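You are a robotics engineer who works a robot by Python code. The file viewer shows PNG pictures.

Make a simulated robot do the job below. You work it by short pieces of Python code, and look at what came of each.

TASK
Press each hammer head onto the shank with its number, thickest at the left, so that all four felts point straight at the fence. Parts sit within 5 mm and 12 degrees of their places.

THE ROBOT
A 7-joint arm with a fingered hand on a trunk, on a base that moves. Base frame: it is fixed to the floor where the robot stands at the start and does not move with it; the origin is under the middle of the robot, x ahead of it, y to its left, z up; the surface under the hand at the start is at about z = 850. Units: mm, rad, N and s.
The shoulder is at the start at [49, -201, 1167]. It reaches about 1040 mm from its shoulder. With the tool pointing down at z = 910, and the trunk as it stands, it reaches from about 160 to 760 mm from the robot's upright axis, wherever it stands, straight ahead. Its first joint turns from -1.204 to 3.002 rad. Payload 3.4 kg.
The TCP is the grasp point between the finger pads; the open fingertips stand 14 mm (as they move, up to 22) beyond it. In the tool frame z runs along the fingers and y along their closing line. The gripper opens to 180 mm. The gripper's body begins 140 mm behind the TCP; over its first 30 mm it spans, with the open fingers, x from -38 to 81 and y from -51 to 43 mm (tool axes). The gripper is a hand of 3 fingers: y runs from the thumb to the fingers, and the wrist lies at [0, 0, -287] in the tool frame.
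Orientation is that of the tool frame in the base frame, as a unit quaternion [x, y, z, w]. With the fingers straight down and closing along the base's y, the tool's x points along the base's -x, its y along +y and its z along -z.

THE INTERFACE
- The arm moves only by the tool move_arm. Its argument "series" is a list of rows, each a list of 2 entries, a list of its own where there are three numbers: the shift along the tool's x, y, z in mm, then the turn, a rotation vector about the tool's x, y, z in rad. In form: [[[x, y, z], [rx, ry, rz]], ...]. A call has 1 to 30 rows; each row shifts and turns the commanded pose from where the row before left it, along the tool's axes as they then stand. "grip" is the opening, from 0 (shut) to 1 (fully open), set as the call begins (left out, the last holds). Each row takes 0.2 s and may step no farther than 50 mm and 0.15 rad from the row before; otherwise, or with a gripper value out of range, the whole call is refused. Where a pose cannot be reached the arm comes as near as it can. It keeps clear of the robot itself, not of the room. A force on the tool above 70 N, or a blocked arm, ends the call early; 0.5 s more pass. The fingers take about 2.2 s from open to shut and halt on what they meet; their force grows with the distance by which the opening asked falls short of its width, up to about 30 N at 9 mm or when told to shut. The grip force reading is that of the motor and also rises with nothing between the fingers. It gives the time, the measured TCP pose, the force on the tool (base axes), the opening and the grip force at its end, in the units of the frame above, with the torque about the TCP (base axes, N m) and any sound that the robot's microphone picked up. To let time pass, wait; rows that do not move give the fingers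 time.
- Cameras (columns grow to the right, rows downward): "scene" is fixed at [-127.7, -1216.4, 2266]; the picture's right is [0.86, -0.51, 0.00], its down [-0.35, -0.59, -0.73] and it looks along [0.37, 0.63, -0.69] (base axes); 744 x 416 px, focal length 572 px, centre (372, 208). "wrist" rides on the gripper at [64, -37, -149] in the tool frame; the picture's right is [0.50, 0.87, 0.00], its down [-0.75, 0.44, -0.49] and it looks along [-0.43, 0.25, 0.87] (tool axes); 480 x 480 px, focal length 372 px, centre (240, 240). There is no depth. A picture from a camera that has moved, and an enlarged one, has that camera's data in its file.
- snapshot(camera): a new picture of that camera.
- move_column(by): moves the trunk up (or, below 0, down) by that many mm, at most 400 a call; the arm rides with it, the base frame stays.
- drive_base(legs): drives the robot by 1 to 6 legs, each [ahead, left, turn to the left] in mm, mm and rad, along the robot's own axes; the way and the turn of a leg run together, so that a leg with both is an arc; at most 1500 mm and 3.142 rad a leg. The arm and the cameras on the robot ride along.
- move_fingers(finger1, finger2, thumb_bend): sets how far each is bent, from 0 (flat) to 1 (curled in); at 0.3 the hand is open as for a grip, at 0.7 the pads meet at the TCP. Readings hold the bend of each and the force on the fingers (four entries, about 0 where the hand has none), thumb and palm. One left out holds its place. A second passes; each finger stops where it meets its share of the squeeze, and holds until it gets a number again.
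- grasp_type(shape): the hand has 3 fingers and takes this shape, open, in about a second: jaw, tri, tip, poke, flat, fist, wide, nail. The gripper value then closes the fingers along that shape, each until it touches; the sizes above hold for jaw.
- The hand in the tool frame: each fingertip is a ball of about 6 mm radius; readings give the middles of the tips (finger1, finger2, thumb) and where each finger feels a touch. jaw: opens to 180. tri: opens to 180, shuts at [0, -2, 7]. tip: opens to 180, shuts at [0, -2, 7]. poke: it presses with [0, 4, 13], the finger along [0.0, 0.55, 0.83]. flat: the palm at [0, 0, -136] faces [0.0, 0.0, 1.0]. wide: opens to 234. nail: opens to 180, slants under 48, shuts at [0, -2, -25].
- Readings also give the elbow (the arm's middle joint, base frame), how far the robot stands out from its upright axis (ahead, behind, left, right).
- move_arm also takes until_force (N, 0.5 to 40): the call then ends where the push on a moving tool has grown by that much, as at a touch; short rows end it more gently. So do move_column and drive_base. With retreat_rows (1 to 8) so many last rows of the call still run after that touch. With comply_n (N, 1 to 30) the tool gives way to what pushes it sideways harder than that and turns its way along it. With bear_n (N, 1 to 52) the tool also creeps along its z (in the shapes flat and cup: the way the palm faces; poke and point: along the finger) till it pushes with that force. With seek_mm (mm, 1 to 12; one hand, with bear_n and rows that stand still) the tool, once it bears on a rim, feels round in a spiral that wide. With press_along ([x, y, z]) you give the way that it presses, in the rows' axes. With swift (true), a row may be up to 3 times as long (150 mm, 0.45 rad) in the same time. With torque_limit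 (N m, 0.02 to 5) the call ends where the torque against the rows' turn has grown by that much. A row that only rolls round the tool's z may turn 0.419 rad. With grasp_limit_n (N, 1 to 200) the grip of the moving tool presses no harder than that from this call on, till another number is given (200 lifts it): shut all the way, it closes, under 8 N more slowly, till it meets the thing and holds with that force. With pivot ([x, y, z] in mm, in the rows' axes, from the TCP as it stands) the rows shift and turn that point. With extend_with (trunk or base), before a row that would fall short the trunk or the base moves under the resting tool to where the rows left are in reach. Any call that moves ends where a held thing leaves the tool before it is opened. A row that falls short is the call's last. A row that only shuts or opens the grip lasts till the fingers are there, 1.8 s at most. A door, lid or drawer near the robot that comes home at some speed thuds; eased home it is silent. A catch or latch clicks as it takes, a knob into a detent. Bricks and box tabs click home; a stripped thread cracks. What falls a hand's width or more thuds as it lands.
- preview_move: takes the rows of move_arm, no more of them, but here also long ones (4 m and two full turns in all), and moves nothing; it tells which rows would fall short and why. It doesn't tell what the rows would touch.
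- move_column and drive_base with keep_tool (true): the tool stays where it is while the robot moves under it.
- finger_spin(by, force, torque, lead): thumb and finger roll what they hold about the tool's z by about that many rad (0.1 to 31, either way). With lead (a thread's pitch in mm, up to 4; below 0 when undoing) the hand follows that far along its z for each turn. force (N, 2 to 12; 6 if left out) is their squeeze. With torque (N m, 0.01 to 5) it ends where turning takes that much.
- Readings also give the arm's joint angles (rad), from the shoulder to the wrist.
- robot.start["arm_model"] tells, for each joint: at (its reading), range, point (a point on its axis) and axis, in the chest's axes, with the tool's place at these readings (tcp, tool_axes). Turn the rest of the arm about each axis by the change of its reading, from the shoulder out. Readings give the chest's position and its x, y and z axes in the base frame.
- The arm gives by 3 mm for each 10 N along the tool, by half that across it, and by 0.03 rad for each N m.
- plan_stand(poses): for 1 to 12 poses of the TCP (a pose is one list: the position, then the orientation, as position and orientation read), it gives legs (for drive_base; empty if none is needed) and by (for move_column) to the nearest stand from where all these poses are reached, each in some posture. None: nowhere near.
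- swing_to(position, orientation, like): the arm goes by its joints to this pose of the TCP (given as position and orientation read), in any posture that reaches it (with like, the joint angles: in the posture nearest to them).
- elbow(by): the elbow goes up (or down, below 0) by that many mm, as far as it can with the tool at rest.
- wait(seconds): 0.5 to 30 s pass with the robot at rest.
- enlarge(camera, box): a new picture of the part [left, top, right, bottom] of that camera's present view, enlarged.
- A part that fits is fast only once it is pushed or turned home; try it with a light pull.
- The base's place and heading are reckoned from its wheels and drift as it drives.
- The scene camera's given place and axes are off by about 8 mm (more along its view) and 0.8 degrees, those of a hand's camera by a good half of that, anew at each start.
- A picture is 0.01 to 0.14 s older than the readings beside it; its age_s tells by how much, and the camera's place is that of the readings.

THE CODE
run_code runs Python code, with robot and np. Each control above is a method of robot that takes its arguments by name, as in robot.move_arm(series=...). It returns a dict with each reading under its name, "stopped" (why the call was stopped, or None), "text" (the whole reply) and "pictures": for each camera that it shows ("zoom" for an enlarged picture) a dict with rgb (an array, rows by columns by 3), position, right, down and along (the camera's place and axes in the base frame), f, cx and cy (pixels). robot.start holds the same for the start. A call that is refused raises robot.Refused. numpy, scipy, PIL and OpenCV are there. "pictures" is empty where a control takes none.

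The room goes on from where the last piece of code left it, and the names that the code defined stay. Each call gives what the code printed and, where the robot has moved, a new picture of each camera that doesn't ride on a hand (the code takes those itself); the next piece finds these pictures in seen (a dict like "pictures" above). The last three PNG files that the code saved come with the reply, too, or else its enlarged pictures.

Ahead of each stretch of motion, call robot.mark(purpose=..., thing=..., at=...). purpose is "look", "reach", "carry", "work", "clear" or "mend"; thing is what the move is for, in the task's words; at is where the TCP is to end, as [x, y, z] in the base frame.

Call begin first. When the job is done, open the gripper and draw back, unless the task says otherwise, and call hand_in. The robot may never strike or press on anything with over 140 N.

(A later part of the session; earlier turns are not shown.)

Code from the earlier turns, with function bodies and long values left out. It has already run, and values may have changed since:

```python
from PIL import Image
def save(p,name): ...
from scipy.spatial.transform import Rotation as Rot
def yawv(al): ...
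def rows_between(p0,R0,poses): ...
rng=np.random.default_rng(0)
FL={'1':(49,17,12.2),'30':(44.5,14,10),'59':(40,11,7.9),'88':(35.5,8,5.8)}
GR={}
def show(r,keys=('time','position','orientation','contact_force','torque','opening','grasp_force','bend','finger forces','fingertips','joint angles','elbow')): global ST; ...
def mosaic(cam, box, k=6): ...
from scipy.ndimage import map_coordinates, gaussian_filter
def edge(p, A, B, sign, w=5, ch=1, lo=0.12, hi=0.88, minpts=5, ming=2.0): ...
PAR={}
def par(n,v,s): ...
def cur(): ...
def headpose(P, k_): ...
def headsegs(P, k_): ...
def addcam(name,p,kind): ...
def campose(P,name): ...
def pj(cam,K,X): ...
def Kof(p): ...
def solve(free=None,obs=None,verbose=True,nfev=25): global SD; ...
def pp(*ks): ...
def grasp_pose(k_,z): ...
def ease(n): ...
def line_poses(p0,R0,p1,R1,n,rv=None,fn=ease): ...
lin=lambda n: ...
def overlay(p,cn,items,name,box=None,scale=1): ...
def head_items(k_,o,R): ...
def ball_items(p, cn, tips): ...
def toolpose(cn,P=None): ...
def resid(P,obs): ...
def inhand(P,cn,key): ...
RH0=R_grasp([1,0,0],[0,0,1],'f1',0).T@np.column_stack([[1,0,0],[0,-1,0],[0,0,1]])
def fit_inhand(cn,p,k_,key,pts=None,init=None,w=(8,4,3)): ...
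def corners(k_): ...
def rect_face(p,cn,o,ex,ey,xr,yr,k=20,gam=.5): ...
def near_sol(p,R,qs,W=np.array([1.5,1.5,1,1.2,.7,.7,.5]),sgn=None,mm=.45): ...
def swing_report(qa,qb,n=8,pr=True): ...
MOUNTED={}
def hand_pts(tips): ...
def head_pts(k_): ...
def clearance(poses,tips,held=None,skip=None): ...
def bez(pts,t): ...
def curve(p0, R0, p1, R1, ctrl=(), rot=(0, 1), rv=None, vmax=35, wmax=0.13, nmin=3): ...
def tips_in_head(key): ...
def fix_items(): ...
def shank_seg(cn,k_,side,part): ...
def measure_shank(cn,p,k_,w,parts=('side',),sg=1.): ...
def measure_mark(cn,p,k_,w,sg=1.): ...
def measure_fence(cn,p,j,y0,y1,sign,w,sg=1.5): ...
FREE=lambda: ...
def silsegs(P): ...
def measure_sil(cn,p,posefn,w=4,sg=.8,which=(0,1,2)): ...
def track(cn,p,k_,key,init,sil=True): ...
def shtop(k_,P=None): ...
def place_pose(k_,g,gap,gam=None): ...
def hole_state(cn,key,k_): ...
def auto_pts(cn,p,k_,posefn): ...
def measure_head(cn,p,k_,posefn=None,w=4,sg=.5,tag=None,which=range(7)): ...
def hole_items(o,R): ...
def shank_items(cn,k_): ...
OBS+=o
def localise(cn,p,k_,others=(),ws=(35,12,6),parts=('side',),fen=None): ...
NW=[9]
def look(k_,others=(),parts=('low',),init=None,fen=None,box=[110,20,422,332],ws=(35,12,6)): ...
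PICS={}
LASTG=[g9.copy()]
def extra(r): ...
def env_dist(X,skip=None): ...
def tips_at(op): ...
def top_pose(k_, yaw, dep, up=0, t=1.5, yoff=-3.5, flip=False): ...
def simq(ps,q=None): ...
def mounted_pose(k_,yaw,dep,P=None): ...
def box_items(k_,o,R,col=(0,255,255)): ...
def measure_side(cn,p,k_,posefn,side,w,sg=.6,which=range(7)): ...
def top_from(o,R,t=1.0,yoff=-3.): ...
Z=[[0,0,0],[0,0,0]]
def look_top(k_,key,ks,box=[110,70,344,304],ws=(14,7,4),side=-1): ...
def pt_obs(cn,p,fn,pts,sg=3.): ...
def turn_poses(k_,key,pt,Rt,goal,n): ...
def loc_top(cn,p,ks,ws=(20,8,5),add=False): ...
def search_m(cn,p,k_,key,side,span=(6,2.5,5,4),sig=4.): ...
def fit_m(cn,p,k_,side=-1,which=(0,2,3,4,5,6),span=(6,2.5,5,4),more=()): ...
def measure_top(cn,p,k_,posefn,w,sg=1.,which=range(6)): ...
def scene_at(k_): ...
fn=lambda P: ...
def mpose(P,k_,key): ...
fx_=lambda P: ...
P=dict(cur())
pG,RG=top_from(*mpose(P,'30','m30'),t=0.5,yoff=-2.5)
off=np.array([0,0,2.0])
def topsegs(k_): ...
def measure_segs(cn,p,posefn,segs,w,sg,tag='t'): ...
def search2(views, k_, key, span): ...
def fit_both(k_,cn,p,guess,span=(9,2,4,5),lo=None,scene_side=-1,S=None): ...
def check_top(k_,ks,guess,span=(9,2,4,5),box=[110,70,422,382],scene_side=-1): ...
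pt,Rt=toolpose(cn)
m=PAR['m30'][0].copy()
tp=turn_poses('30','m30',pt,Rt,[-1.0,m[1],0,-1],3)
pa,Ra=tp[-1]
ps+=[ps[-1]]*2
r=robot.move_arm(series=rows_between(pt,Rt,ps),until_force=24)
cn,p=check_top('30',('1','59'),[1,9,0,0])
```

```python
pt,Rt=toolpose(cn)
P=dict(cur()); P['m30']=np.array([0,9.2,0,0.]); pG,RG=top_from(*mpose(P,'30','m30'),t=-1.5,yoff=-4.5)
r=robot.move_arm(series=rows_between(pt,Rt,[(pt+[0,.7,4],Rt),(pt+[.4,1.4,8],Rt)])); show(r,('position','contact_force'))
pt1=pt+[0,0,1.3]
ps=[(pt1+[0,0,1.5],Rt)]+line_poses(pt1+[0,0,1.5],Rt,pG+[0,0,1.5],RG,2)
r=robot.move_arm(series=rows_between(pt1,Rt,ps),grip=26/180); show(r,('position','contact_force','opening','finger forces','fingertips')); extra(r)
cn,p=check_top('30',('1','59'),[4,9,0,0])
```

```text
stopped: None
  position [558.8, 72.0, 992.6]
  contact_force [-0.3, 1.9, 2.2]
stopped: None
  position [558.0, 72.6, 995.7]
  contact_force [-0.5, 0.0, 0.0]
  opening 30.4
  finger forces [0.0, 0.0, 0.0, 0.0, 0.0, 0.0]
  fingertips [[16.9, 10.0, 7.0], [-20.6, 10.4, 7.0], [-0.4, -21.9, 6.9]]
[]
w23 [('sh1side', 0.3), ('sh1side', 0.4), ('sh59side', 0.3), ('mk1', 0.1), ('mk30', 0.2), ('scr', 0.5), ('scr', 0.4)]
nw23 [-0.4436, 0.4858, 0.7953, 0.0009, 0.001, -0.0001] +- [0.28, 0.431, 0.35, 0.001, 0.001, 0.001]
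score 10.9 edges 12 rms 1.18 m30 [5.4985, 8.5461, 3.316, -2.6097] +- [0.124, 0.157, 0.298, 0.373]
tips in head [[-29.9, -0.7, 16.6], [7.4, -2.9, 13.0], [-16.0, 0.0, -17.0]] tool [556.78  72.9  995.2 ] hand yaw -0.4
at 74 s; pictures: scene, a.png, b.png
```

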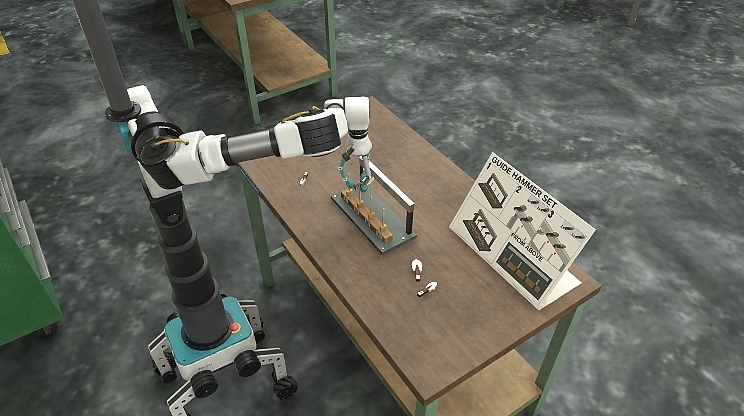

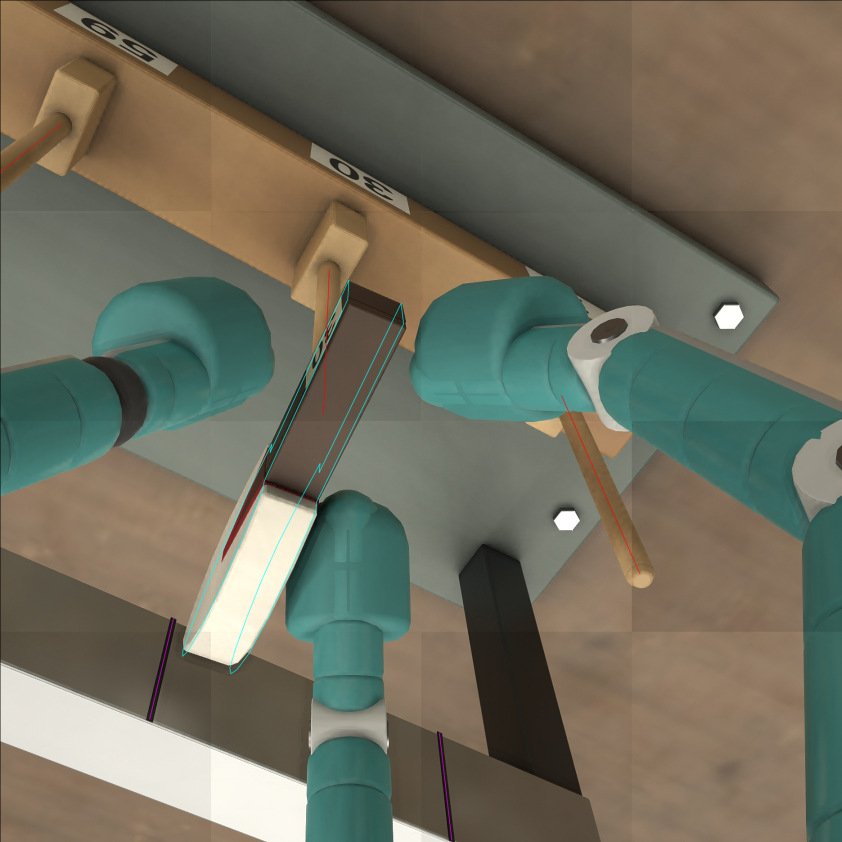

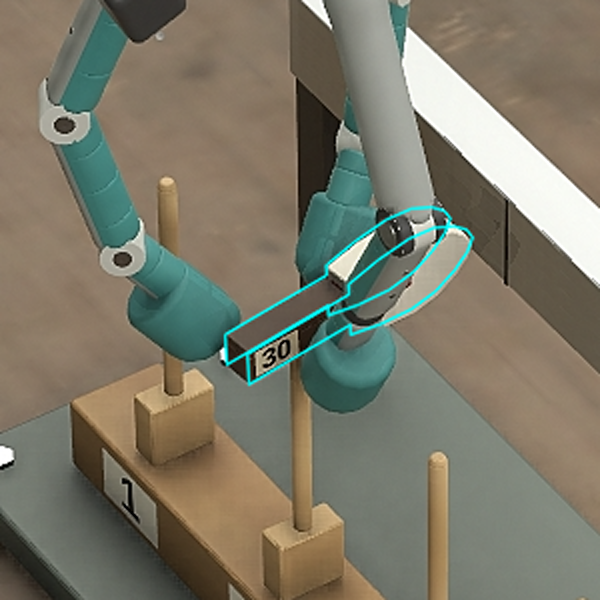

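```python
pt,Rt=toolpose(cn); n_=yawv(90+np.degrees(cur()['fx'][2]))
ps=[(pt-n_*d_,Rt) for d_ in (1.5,3,4.3,5.3,5.3,5.3)]
r=robot.move_arm(series=rows_between(pt,Rt,ps)); show(r,('position','contact_force','finger forces','fingertips')); extra(r)
cn,p=check_top('30',('1','59'),[1,8.7,2,-1])
```

```text
stopped: None
  position [556.9, 67.0, 996.9]
  contact_force [0.3, 2.3, 0.4]
  finger forces [0.5, 2.4, 0.0, 0.1, 0.1, 0.0]
  fingertips [[16.9, 10.0, 7.0], [-17.1, 10.9, 7.7], [-0.3, -18.5, 7.1]]
['mean force: [0.22, 2.47, 0.25]']
w24 [('sh1side', 0.3), ('sh1side', 0.5), ('sh59side', 0.2), ('sh59side', 0.2), ('mk30', 0.3), ('scr', 0.5), ('scr', 0.1)]
nw24 [-0.1908, 0.6104, -0.1382, -0.0007, 0.0003, -0.0005] +- [0.277, 0.392, 0.342, 0.001, 0.001, 0.002]
score 10.4 edges 18 rms 0.87 m30 [2.6972, 9.1892, 2.4856, -0.032] +- [0.068, 0.131, 0.266, 0.224]
tips in head [[-30.9, 0.5, 10.7], [3.1, -1.8, 9.7], [-15.3, -0.3, -18.7]] tool [557.12  67.92 995.23] hand yaw -0.5
at 76 s; pictures: scene, a.png, b.png
```

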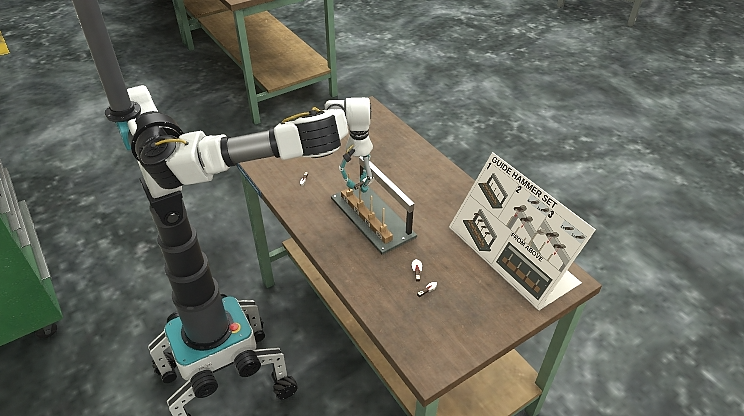

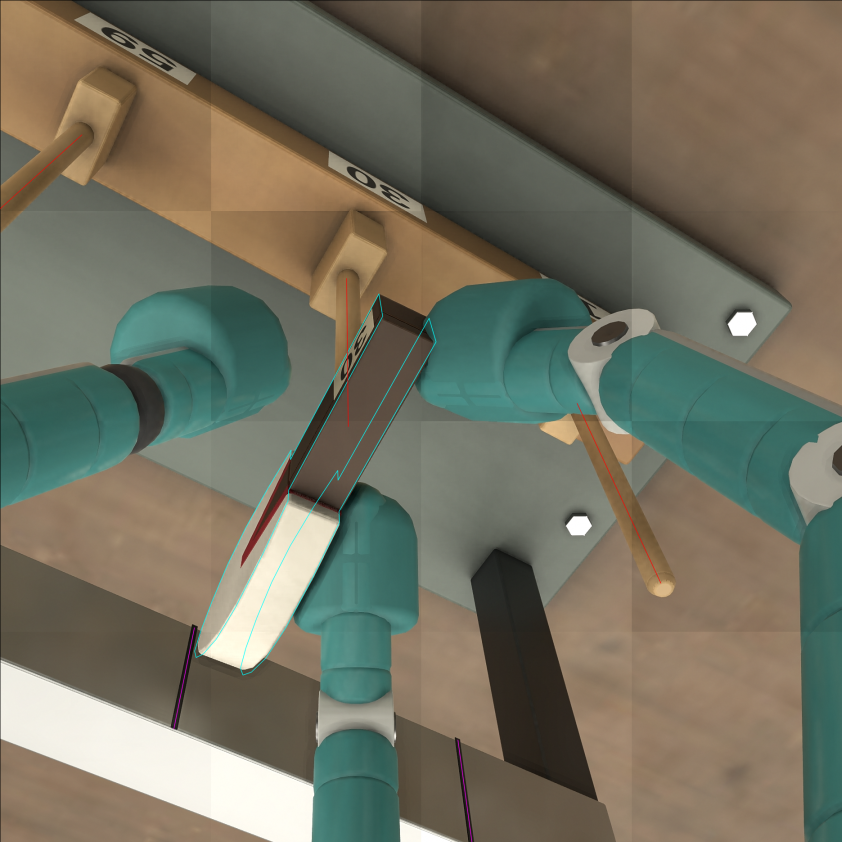

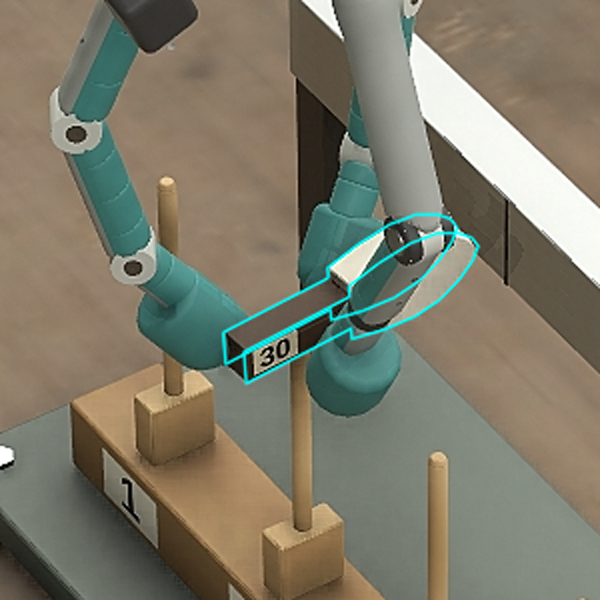

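```python
pt,Rt=toolpose(cn); m=PAR['m30'][0].copy()
tp=turn_poses('30','m30',pt,Rt,[m[0]-3.2,m[1],m[2]-1.5,m[3]],2)
r=robot.move_arm(series=rows_between(pt,Rt,tp)); show(r,('position','contact_force','finger forces'))
pt,Rt=tp[-1]; MOUNTED['30']=(0,9)
ZC=cur()['zt'][0]+13.5
pg,Rg=grasp_pose('1',ZC+8); print(pg)
pu=pt+[0,0,42]
ps=[(pt+[0,1,1],Rt),(pt+[0,2,10],Rt),(pt+[0,1,26],Rt)]+curve(pt+[0,1,26],Rt,pg,Rg,ctrl=[pt+[0,-10,95],pg+[-25,-20,215],pg+[0,0,110]],vmax=42)
rows=rows_between(pt,Rt,ps); dense=[(a[0]+(b[0]-a[0])*t,b[1]) for a,b in zip(ps[2:],ps[3:]) for t in (0,.33,.66)]
cl=clearance(dense,tips_at(60)); print(len(rows),cl,robot.preview_move(series=rows)['text'])
if min(v for k,v in cl.items() if k not in('table','head30'))>10:
    robot.mark(purpose='reach',thing='hammer head 1',at=[float(x) for x in pg-[0,0,8]])
    r=robot.move_arm(series=rows,grip=60/180); show(r); extra(r)
    def look_table(k_,box=[124,100,358,334]):
        NW[0]+=1; cn='w%d'%NW[0]; p=mosaic('wrist',box); addcam(cn,p,'wrist'); PICS[cn]=p; save(p,'a.png')
        fn=lambda P:headpose(P,k_); ob=pt_obs(cn,p,fn,auto_pts(cn,p,k_,fn)); old=[o for o in OBS if o[0].startswith('e'+k_+'_')]
        fr=['n'+cn,'h'+k_,'V'+k_]; solve(['n'+cn,'h'+k_],ob+old,verbose=False)
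        for w in (14,7,4):
            ob=measure_head(cn,p,k_,w=w,sg=.7); solve(fr,ob+old,verbose=False)
        ob+=measure_sil(cn,p,fn,w=6,which=(1,2)); OBS.extend(ob); solve(fr,ob+old); pp(*fr)
        overlay(p,cn,head_items(k_,*fn(cur()))+ball_items(p,cn,ST['fingertips']),'a.png',scale=.6); return cn,p
    cn,p=look_table('1')
    S=scene_at('30'); par('m30',[0,9,1,0],[10,2,5,4]); f30=lambda P:mpose(P,'30','m30')
    overlay(S,'S',box_items('30',*f30(cur())),'b.png',scale=2)
```

```text
stopped: None
  position [557.4, 68.4, 995.8]
  contact_force [1.2, 4.0, -0.5]
  finger forces [0.7, 3.0, 0.1, 0.0, 0.0, 0.0]
[ 595.53 -238.77  872.33]
16 {'head30': 9, 'table': 13, 'fence': 24, 'shank59': 28} every row is in reach
fingertips at the last pose, as now bent (base frame): [[583.0, -228.0, 867.0], [616.0, -233.0, 867.0], [595.0, -259.0, 867.0]]
stopped: None
  time 81.2
  position [598.9, -239.4, 875.7]
  orientation [0.072, 0.997, 0.001, 0.002]
  contact_force [0.1, 0.5, 0.2]
  torque [0.0, 0.05, -0.02]
  opening 59.7
  grasp_force 0.0
  bend [0.56, 0.57, 0.57]
  finger forces [0.0, 0.1, 0.0, 0.0, 0.1, 0.1]
  fingertips [[31.9, 18.7, 6.6], [-32.3, 17.5, 8.1], [0.4, -36.0, 6.9]]
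  joint angles [1.562, 0.815, -2.115, 1.189, 1.782, -1.054, -1.105]
  elbow [266.7, -239.9, 1334.6]
[]
rms 0.273335451888909 bad []
nw25 [0.7503, -0.3919, -0.8838, 0.0004, 0.0007, 0.0004] +- [0.373, 0.362, 0.355, 0.002, 0.002, 0.002]
h1 [584.0166, -253.4055, 1.0583] +- [0.109, 0.131, 0.002]
V1 [23.6469, 2.5237, 8.4167] +- [0.117, 0.051, 0.056]
at 81 s; pictures: scene, a.png, b.png
```

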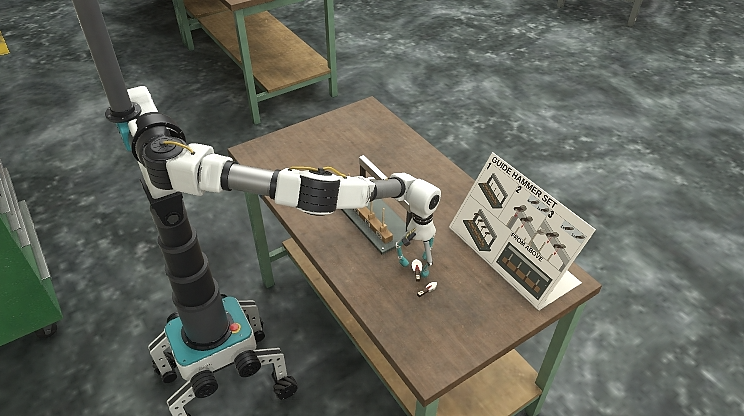

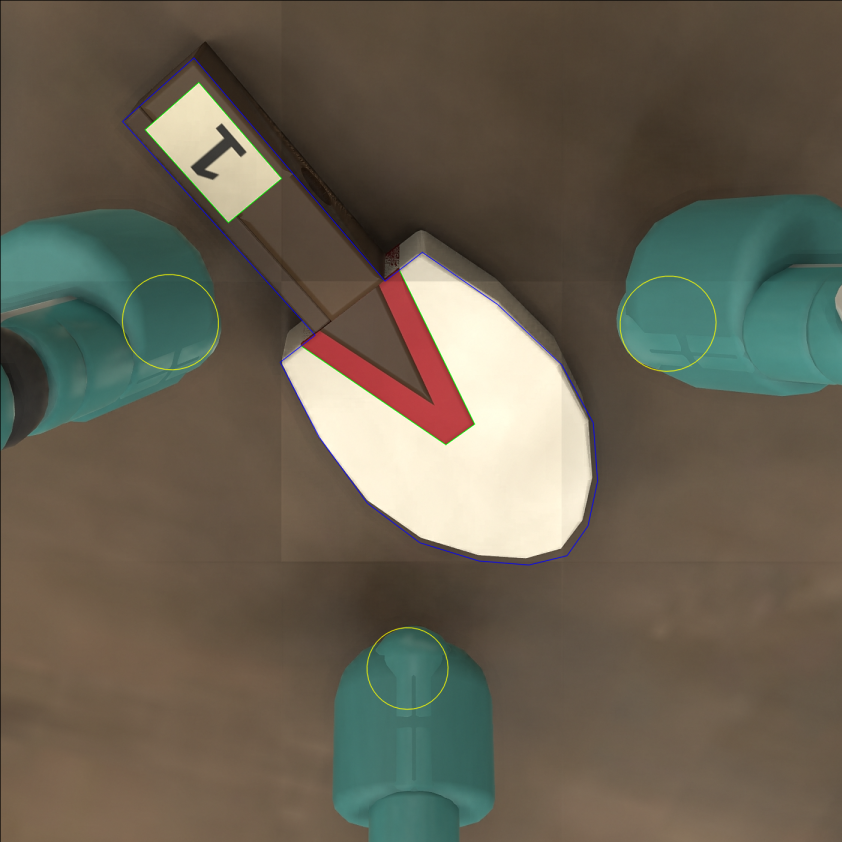

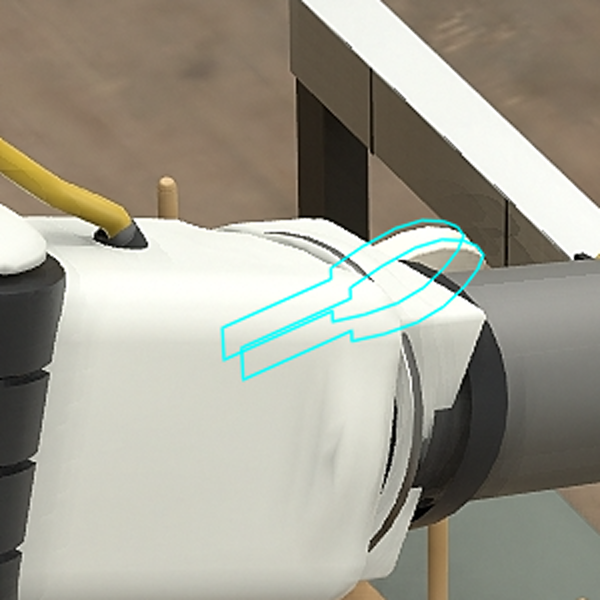

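```python
FL['1']=(48.2,16.9,12.2); GR['1']=np.array([17.8,2.0,26,9.0])
def pick(k_,cn,lim=20):
    pt,Rt=toolpose(cn); pg,Rg=grasp_pose(k_,ZC+0.3); print('move',pg-pt,np.degrees(Rot.from_matrix(Rg@Rt.T).as_rotvec()))
    ps=[(pt+(pg-pt)*np.array([a,a,b]),Rg) for a,b in ((.6,.35),(1,.7),(1,.9),(1,1))]
    r=robot.move_arm(series=rows_between(pt,Rt,ps)); show(r,('position','contact_force','finger forces'))
    r=robot.move_arm(series=[Z]*4,grip=0,grasp_limit_n=lim); show(r); extra(r)
    NW[0]+=1; cn='w%d'%NW[0]; key='g%d'%NW[0]; p=mosaic('wrist',[124,90,358,324]); addcam(cn,p,'wrist'); PICS[cn]=p; save(p,'a.png')
    o,R=headpose(cur(),k_); init=np.r_[Rg.T@(o-pg),Rot.from_matrix(RH0.T@Rg.T@R).as_rotvec()]
    track(cn,p,k_,key,init); LASTG[0]=PAR[key][0].copy(); print('tips in head',tips_in_head(key))
    overlay(p,cn,head_items(k_,*inhand(cur(),cn,key))+ball_items(p,cn,ST['fingertips']),'a.png',scale=.6); return cn,key
cnT=cn
cn,key=pick('1',cn)
o,R=headpose(cur(),'1'); Image.fromarray(rect_face(PICS[cnT],cnT,o-6*R[:,1],R[:,0],R[:,2],(-40,5),(-7,7))).save('b.png')
```

```text
move [-2.89  0.04 -9.43] [-0.05  0.05 -0.14]
stopped: None
  position [594.3, -239.9, 864.8]
  contact_force [-0.6, -0.5, 0.7]
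  finger forces [0.0, 0.5, 0.1, 0.0, 0.0, 0.1]
stopped: None
  time 84.0
  position [594.5, -240.4, 864.0]
  orientation [0.077, 0.997, 0.001, 0.001]
  contact_force [-0.4, 0.2, -0.2]
  torque [-0.02, 0.0, -0.01]
  opening 34.7
  grasp_force 20.3
  bend [0.62, 0.64, 0.63]
  finger forces [20.8, 15.5, 0.0, 0.1, 17.2, 0.0]
  fingertips [[19.5, 11.7, 8.0], [-19.2, 7.0, 5.9], [-0.1, -18.9, 4.9]]
  joint angles [1.562, 0.806, -2.149, 1.185, 1.803, -1.026, -1.101]
  elbow [269.3, -237.7, 1333.7]
['mean force: [0.13, 0.21, 1.04]']
g26 edges 8 rms 0.37 pos [  8.56 -11.49   6.62] rot(a,h,n) [ 2.7   1.02 -9.71] sd [0.08 0.03 0.14] [0.55 0.19 0.06]
tips in head [[18.0, -18.3, -0.2], [27.0, 19.6, 0.4], [-4.0, 10.8, 1.2]]
at 84 s; pictures: scene, a.png, b.png
```

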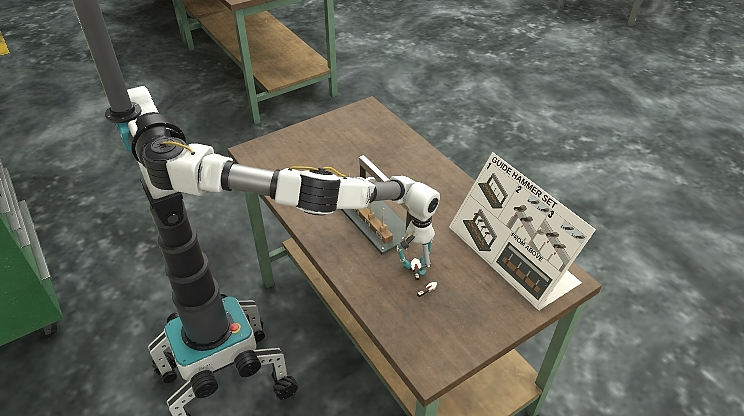

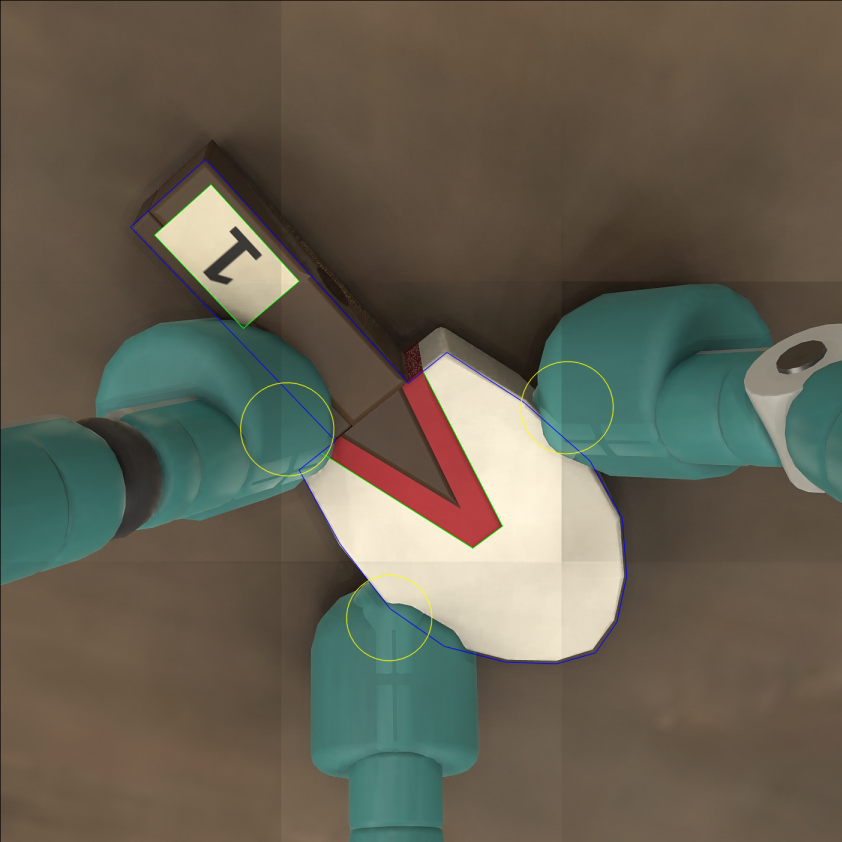

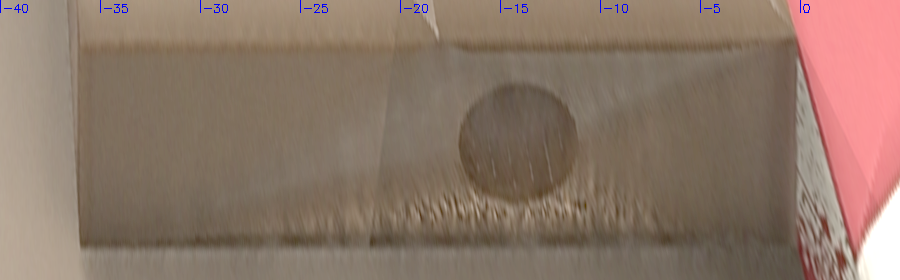

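```python
def densify(p0,R0,ps,n=3):
    out=[]; prev=(p0,R0)
    for b in ps: out+=line_poses(prev[0],prev[1],b[0],b[1],n,fn=lin); prev=b
    return out
def run(pt,Rt,ps,**kw):
    rows=rows_between(pt,Rt,ps)
    for i in range(0,len(rows),30): r=robot.move_arm(series=rows[i:i+30],**(kw if i==0 else {k:v for k,v in kw.items() if k!='grip'}))
    return r
pt,Rt=toolpose(cn); g=LASTG[0]; pP,RP=place_pose('1',g,10); print(pP)
pl=pt+[0,0,14]
ps=[(pt+[0,0,4],Rt),(pl,Rt)]+curve(pl,Rt,pP,RP,ctrl=[pt+[0,0,190],[500,-170,1130],[480,120,1110],pP+[-6,0,70]],rot=(.12,.92),vmax=42)
rows=rows_between(pt,Rt,ps); cl=clearance(densify(*ps[1],ps[2:]),ST['fingertips'],('1',g),skip='1'); pv=robot.preview_move(series=rows)['text']
print(len(rows),cl,simq(ps),pv)
if min(cl.values())>8 and pv.startswith('every'):
    robot.mark(purpose='carry',thing='hammer head 1',at=[float(x) for x in pP-[0,0,19]])
    r=run(pt,Rt,ps); show(r); extra(r)
    cn,key,d,oh,lo=look('1',(),parts=('side',),fen=(112,140),ws=(50,14,6))
```

```text
[ 540.54  163.24 1012.07]
21 {'table': 17, 'head30': 43, 'shank30': 45, 'rail': 56} (array([ 1.29,  0.65, -2.4 ,  1.93, -0.81, -1.45,  0.41]), np.float64(0.03)) every row is in reach
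fingertips at the last pose, as now bent (base frame): [[546.0, 168.0, 988.0], [544.0, 177.0, 1026.0], [551.0, 147.0, 1017.0]]
stopped: None
  time 89.0
  position [540.7, 162.8, 1011.4]
  orientation [-0.22, 0.691, -0.035, 0.688]
  contact_force [0.1, -0.1, 0.5]
  torque [-0.02, 0.01, 0.01]
  opening 32.7
  grasp_force 19.9
  bend [0.61, 0.64, 0.64]
  finger forces [23.0, 18.3, 0.0, 0.1, 11.5, 0.0]
  fingertips [[21.0, 12.5, 7.4], [-17.3, 11.4, 6.4], [0.1, -15.5, 4.2]]
  joint angles [1.093, 0.749, -2.136, 1.927, -0.908, -1.314, 0.262]
  elbow [242.0, -220.6, 1196.1]
[]
g27 edges 10 rms 0.51 pos [ 8.83 -9.84  7.16] rot(a,h,n) [  2.59   2.   -14.25] sd [0.06 0.03 0.13] [0.27 0.17 0.07]
w27 [('sh1side', 0.2), ('sh1side', 0.7), ('sh1cham', 0.5), ('sh1cham', 0.2), ('fen0', 0.3), ('mk1', 0.4)]
nw27 [-1.1892, -1.175, 0.707, -0.0022, -0.002, 0.0007] +- [0.266, 0.234, 0.616, 0.002, 0.001, 0.001]
hole - shank top [-0.01  1.19  9.26] head up axis tilt (deg, x,y) [-0.9  4.7] yaw 99.3
at 89 s; pictures: scene, a.png
```

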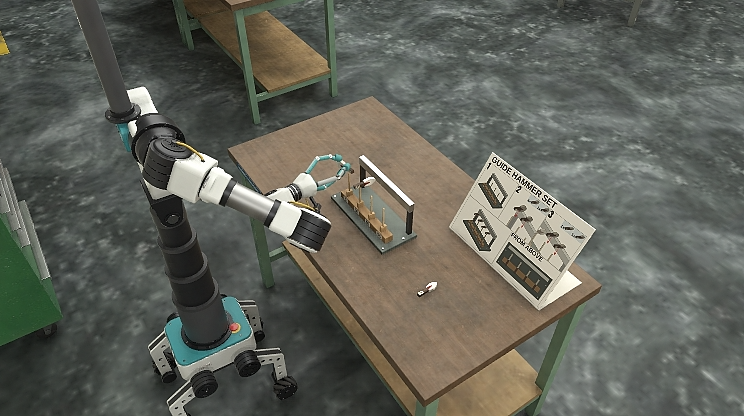

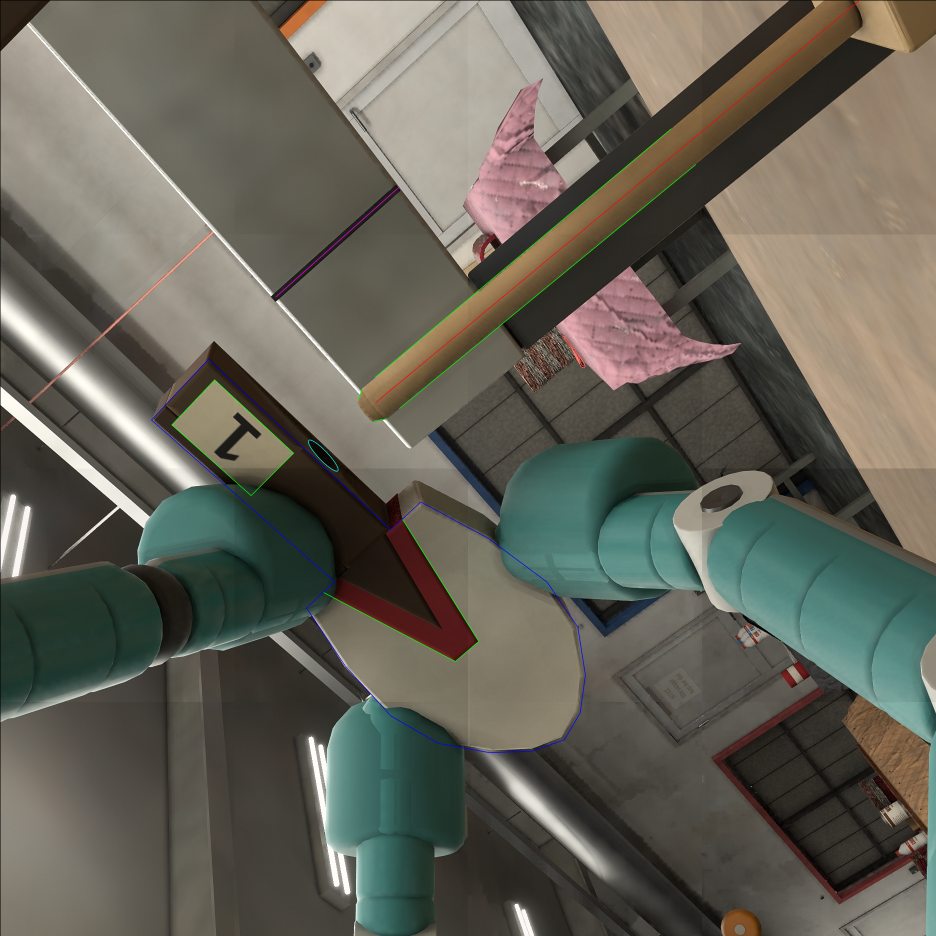

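```python
def add_scene(k_,cn,key,oh,lo):
    S=scene_at(k_); fn=lambda P:inhand(P,cn,key)
    for w in (4,2.5):
        so=measure_head('S',S,k_,posefn=fn,w=w,sg=.3,which=range(4)); solve(['n'+cn,key],oh+lo+so,verbose=False)
    print('scene edges',len(so),np.concatenate(resid(cur(),so)).round(1) if so else None); LASTG[0]=PAR[key][0].copy()
    overlay(S,'S',head_items(k_,*fn(cur())),'b.png',scale=2.5); return hole_state(cn,key,k_)[0]
def scene_fit(k_,guess,S=None,side=-1):
    key='m'+k_; par(key,guess,[10,1.,4,3]); fn=lambda P:mpose(P,k_,key); S=scene_at(k_) if S is None else S
    hs=headsegs(cur(),k_); s2=[(np.array(a)*[1,1,side],np.array(b)*[1,1,side]) for a,b,_ in hs]; g2=[s[2]*side for s in hs]
    search2([('S',S,1.3,s2,g2,[1,1,1,1,1,1,1])],k_,key,(7,1,4,3))
    for w in (2.5,2): ob=measure_side('S',S,k_,fn,side,w,sg=.3); solve([key],ob,verbose=False)
    print(len(ob),end=' '); pp(key); return S
print(tips_in_head(key))
d=add_scene('1',cn,key,oh,lo)
S=scene_fit('30',[0,9,1,0]); overlay(S,'S',box_items('30',*mpose(cur(),'30','m30')),'a.png',scale=2.5)
```

```text
[[18.2, -17.8, 1.2], [27.5, 19.4, 1.1], [-3.2, 10.0, 2.4]]
scene edges 4 [ 0.2  0.6  1.7 -0.6 -0.1  0.3 -0.1 -0.6]
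hole - shank top [0.68 1.52 9.35] head up axis tilt (deg, x,y) [-0.9  4.7] yaw 99.4
7 m30 [-2.4628, 9.2527, 0.3563, -0.978] +- [0.316, 0.148, 0.396, 0.907]
at 89 s; pictures: b.png, a.png
```

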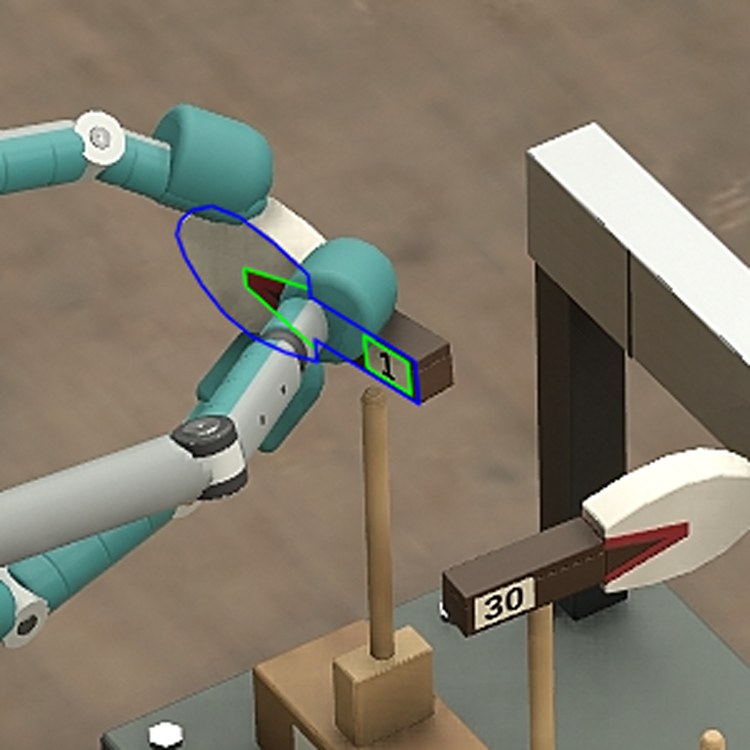

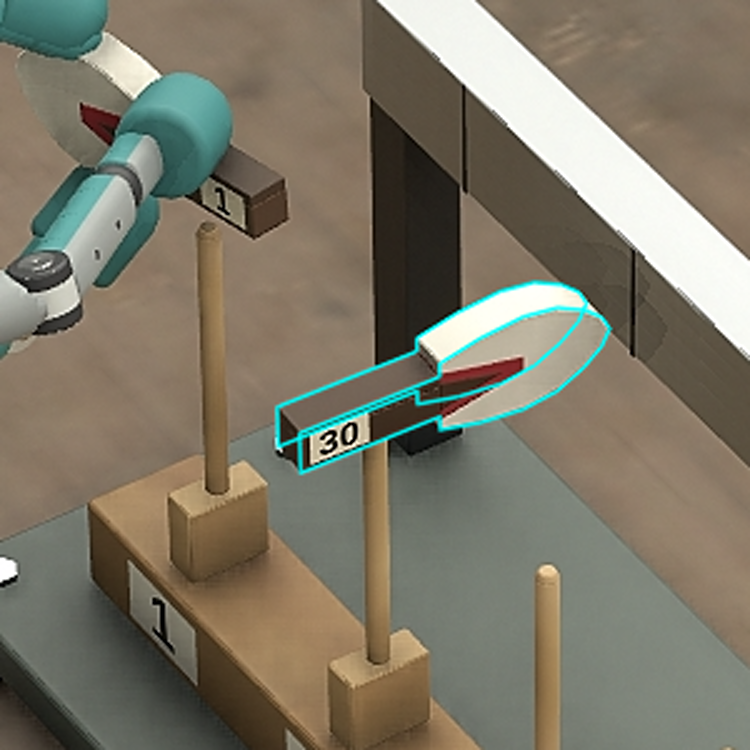

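```python
def enter(k_,cn,key,gam=99.5):
    pt,Rt=toolpose(cn); pP,RP=place_pose(k_,PAR[key][0],3.0,gam=gam); print('move',pP-pt,np.degrees(Rot.from_matrix(RP@Rt.T).as_rotvec()))
    ps=line_poses(pt,Rt,pP+[0,0,1.5],RP,3,fn=lin)+[(pP-[0,0,1.1*i],RP) for i in range(0,9)]
    r=robot.move_arm(series=rows_between(pt,Rt,ps),until_force=3.0); show(r); extra(r); return r
r=enter('1',cn,key)
cn,key,d,oh,lo=look('1',(),fen=(112,140)); d=add_scene('1',cn,key,oh,lo); print(tips_in_head(key))
```

```text
move [-0.56 -2.46 -4.2 ] [4.72 0.88 0.13]
stopped: stopped in row 12: the force on the tool changed by as much as was asked; the commanded pose now lies on the row's line, as far along as the tool got
  time 92.0
  position [540.7, 159.5, 1000.6]
  orientation [-0.192, 0.696, -0.005, 0.692]
  contact_force [-0.7, 1.6, 1.8]
  torque [-0.05, 0.01, 0.0]
  opening 31.4
  grasp_force 20.0
  bend [0.61, 0.64, 0.64]
  finger forces [23.2, 19.2, 0.0, 0.0, 12.9, 0.1]
  fingertips [[20.9, 14.0, 7.3], [-17.3, 11.4, 6.4], [0.0, -16.8, 6.5]]
  joint angles [1.059, 0.754, -2.117, 1.895, -0.942, -1.299, 0.36]
  elbow [233.8, -218.8, 1193.5]
[]
code34:18: RuntimeWarning: invalid value encountered in divide
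  ax=(pts[1][1]+pts[2][1]-pts[0][1]-pts[3][1]); ax/=np.linalg.norm(ax)
code34:21: RuntimeWarning: Mean of empty slice.
  y,x=np.nonzero(lab==j); X=np.c_[x,y]+.5; s=X@ax; tip=X[s>s.max()-.05*np.sqrt(area)].mean(0)
numpy/_core/_methods.py:136: RuntimeWarning: invalid value encountered in divide
  ret = um.true_divide(
Traceback (most recent call last):
  File "code38", line 12, in look
    oh=track(cn,p,k_,key,(LASTG[0] if init is None else init).copy()); LASTG[0]=PAR[key][0].copy()
  File "code33", line 22, in track
    with contextlib.redirect_stdout(io.StringIO()): obs=fit_inhand(cn,p,k_,key,pts,init=init,w=(14,7,4,3))
                                                        ~~~~~~~~~~^^^^^^^^^^^^^^^^^^^^^^^^^^^^^^^^^^^^^^^^
  File "code24", line 18, in fit_inhand
    solve([key],obs,verbose=False)
    ~~~~~^^^^^^^^^^^^^^^^^^^^^^^^^
  File "code15", line 90, in solve
    s=least_squares(f,x0,method='lm',max_nfev=nfev*(len(x0)+1)); Q=un(s.x)
ValueError: Residuals are not finite in the initial point.
at 92 s; pictures: scene, a.png
```

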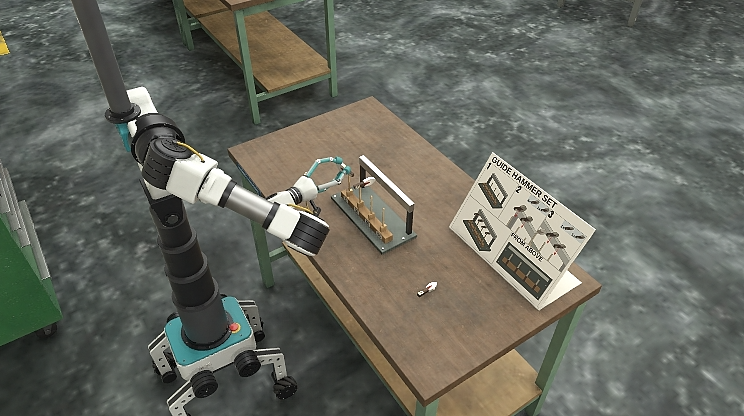

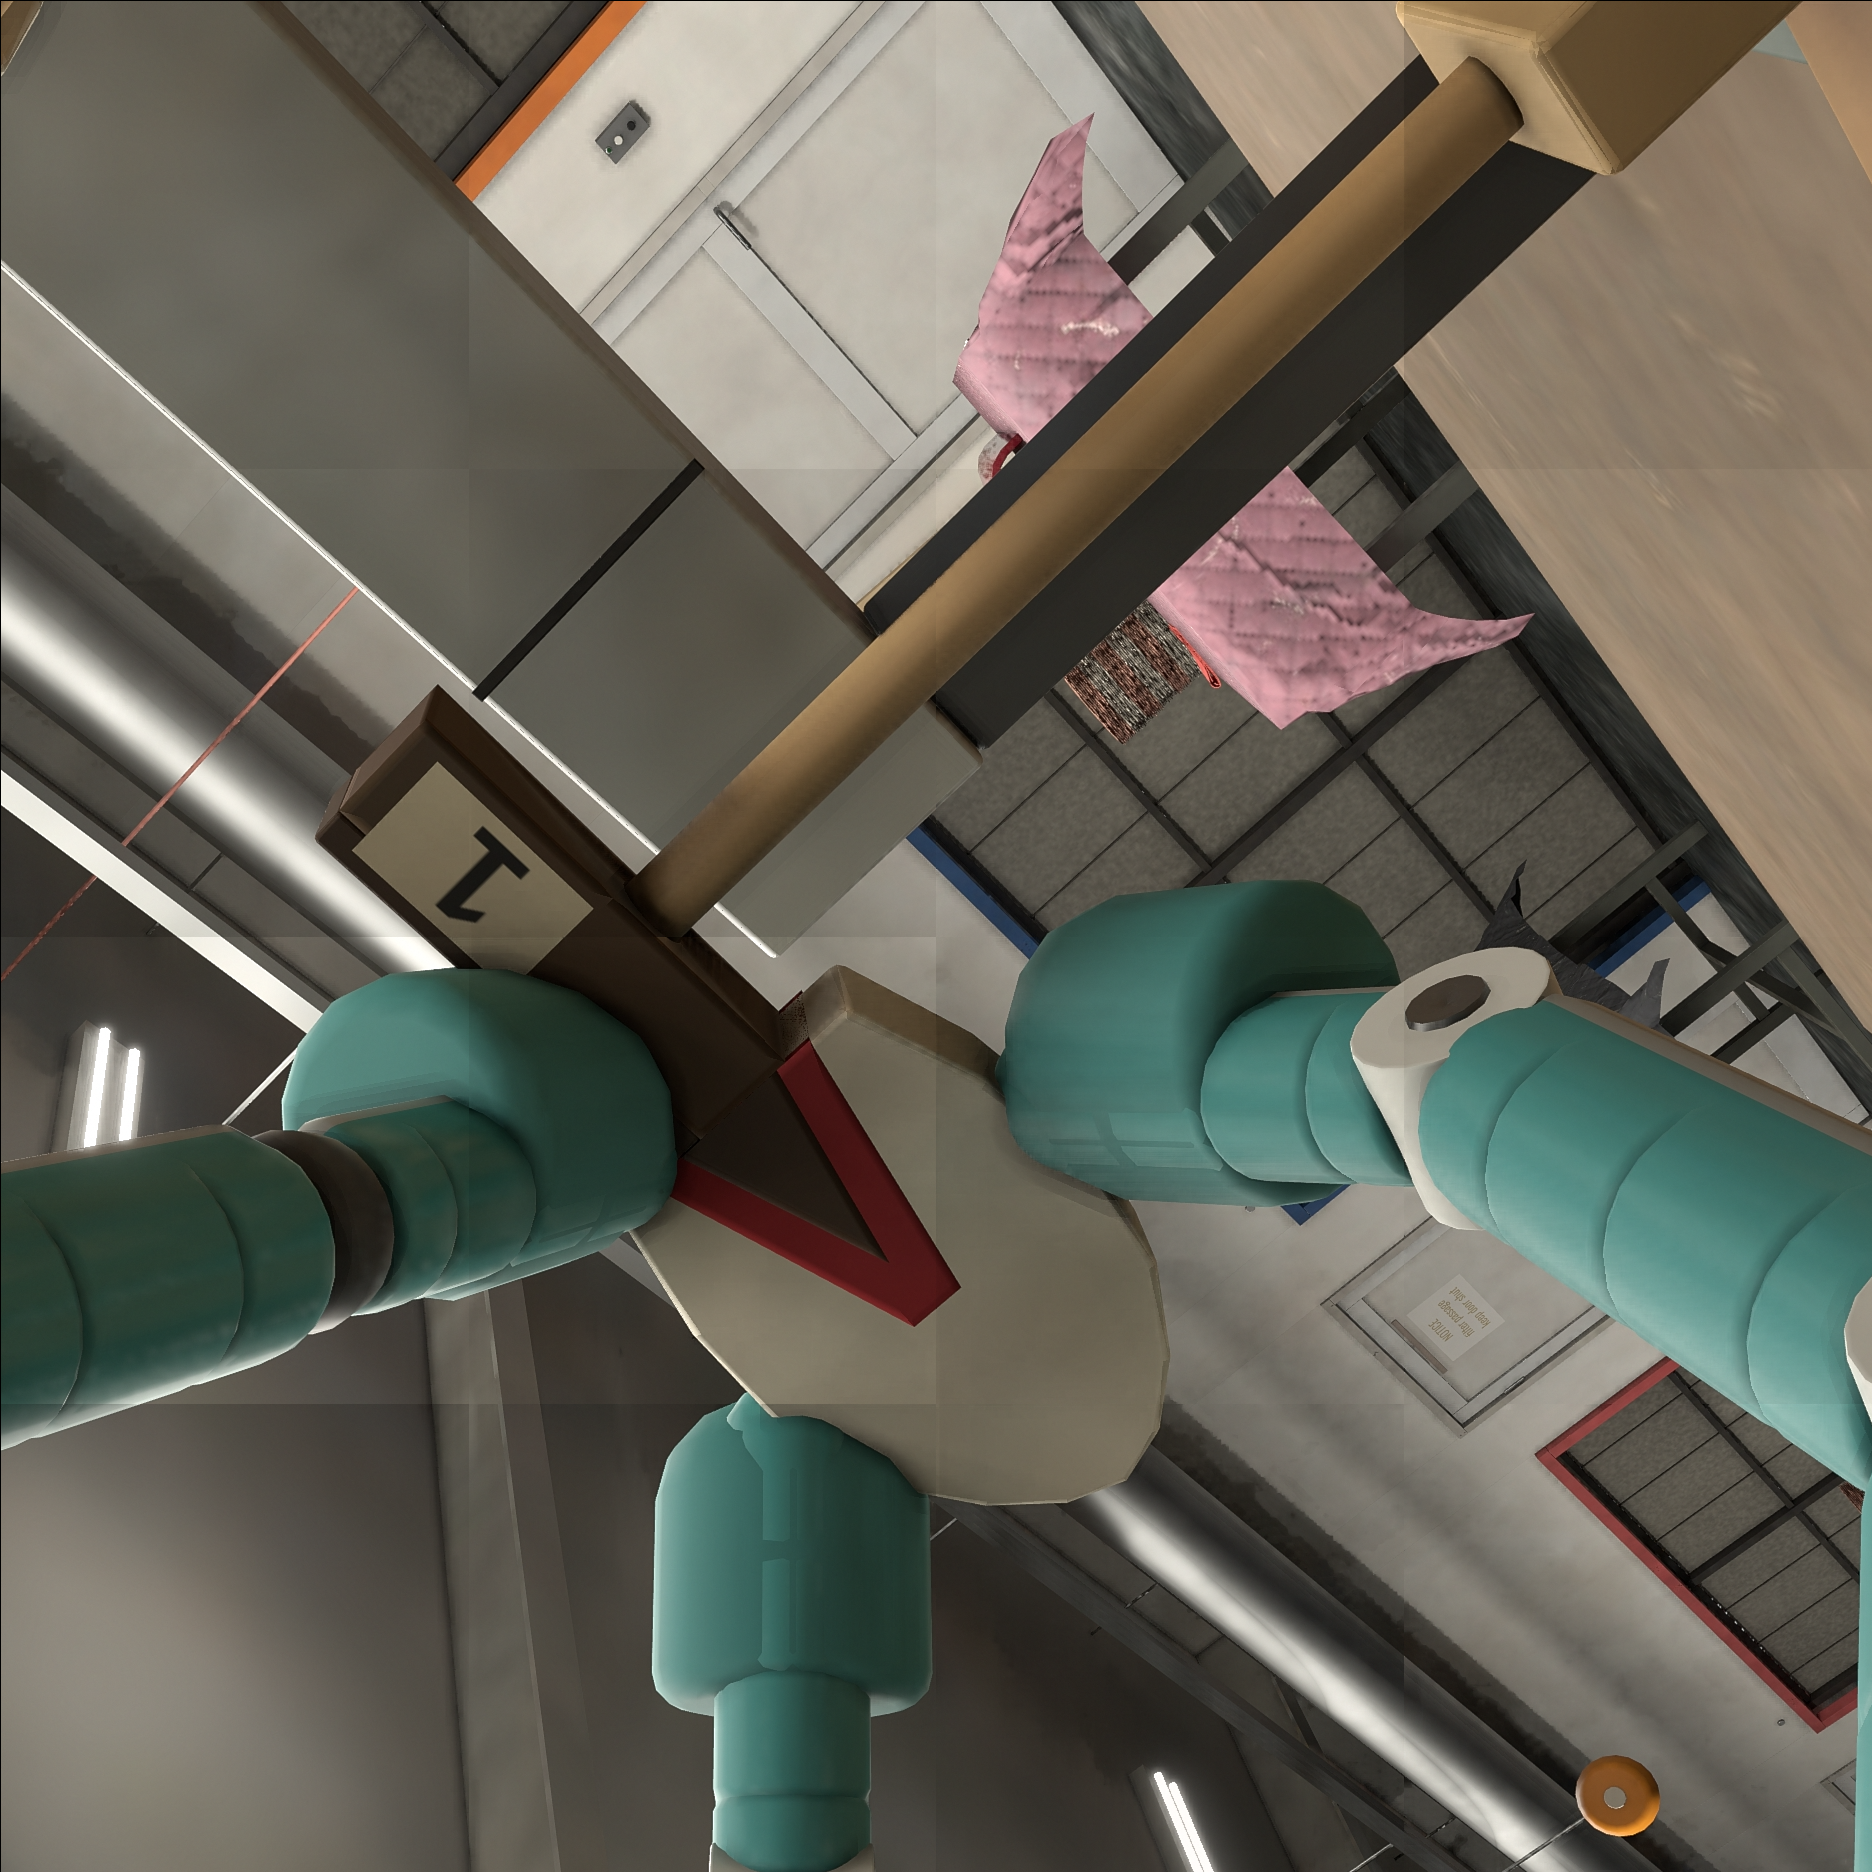

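```python
def search_g(cn,p,k_,key,span=(4,4,1.5,.04,.04,.12),N=5000):
    P=dict(cur()); cam=campose(P,cn); pt,Rt=toolpose(cn); hs=headsegs(P,k_); K=Kof(p)
    A=np.array([s[0] for s in hs]); B=np.array([s[1] for s in hs]); sg=np.array([s[2] for s in hs]); ts=np.linspace(.12,.88,7)
    base=np.sqrt(p['rgb'][...,1].astype(np.float32)); span=np.array(span); best=PAR[key][0].copy(); C=best+rng.uniform(-1,1,(N,6))*span; C[0]=best
    for sig,s in ((10,.2),(7,.08),(4,.04),(3,.02)):
        gy,gx=np.gradient(gaussian_filter(base,sig)); 
        R=Rt@RH0@Rot.from_rotvec(C[:,3:]).as_matrix(); o=pt+C[:,:3]@Rt.T
        a=pj(cam,K,o[:,None]+np.einsum('nij,kj->nki',R,A)); b=pj(cam,K,o[:,None]+np.einsum('nij,kj->nki',R,B)); d=b-a; d/=np.linalg.norm(d,axis=2)[...,None]
        X=a[:,:,None]+(b-a)[:,:,None]*ts[:,None]; c=[X[...,1]-.5,X[...,0]-.5]
        S=(np.tanh(.7*sig*(map_coordinates(gx,c,order=1)*d[...,1:]-map_coordinates(gy,c,order=1)*d[...,:1])).mean(2)*sg).sum(1)
        top=C[np.argsort(-S)[:20]]; best=top[0]; C=np.vstack([top,np.repeat(top,100,0)+rng.normal(0,s,(2000,6))*span])
    PAR[key][0]=best
def track(cn,p,k_,key,init,sil=True,span=(4,4,1.5,.04,.04,.12),N=5000):
    par(key,init,[30,30,30,1,1,1]); fn=lambda P:inhand(P,cn,key); search_g(cn,p,k_,key,span,N)
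    PAR[key][1]=PAR[key][0].copy(); PAR[key][2]=np.array([5,5,5,.15,.15,.15])
    for w in (10,6,4,3):
        obs=measure_head(cn,p,k_,posefn=fn,w=w,sg=.5); solve([key],obs,verbose=False)
    if sil: obs=obs+measure_sil(cn,p,fn,w=7); solve([key],obs,verbose=False)
    rs=np.concatenate(resid(cur(),obs)); g=PAR[key][0]
    print(key,'edges',len(obs),'rms',np.sqrt(np.mean(rs**2)).round(2),'pos',g[:3],'rot(a,h,n)',np.degrees(g[3:]))
    return obs
cn='w%d'%NW[0]; key='g%d'%NW[0]; p=PICS[cn]
oh=track(cn,p,'1',key,LASTG[0].copy()); lo=localise(cn,p,'1',(),parts=('low',),fen=(112,140)); d=add_scene('1',cn,key,oh,lo); print(tips_in_head(key))
```

```text
g28 edges 10 rms 0.4 pos [ 8.72 -9.27  7.47] rot(a,h,n) [  2.11   1.43 -14.06]
w28 [('sh1low', 0.1), ('sh1low', 0.7), ('fen0', 0.7), ('mk1', 0.4)]
nw28 [-0.1522, -0.8572, 0.1987, -0.0002, 0.0018, 0.0007] +- [0.395, 0.355, 0.671, 0.002, 0.002, 0.001]
scene edges 4 [ 0.6 -0.2  1.2 -0.4  0.5  0.7  0.4  0.8]
hole - shank top [-0.17  0.1  -2.77] head up axis tilt (deg, x,y) [0.7 0.2] yaw 99.9
[[19.0, -18.1, 1.4], [27.0, 19.4, 1.2], [-4.9, 10.5, 0.5]]
at 92 s; pictures: b.png
```

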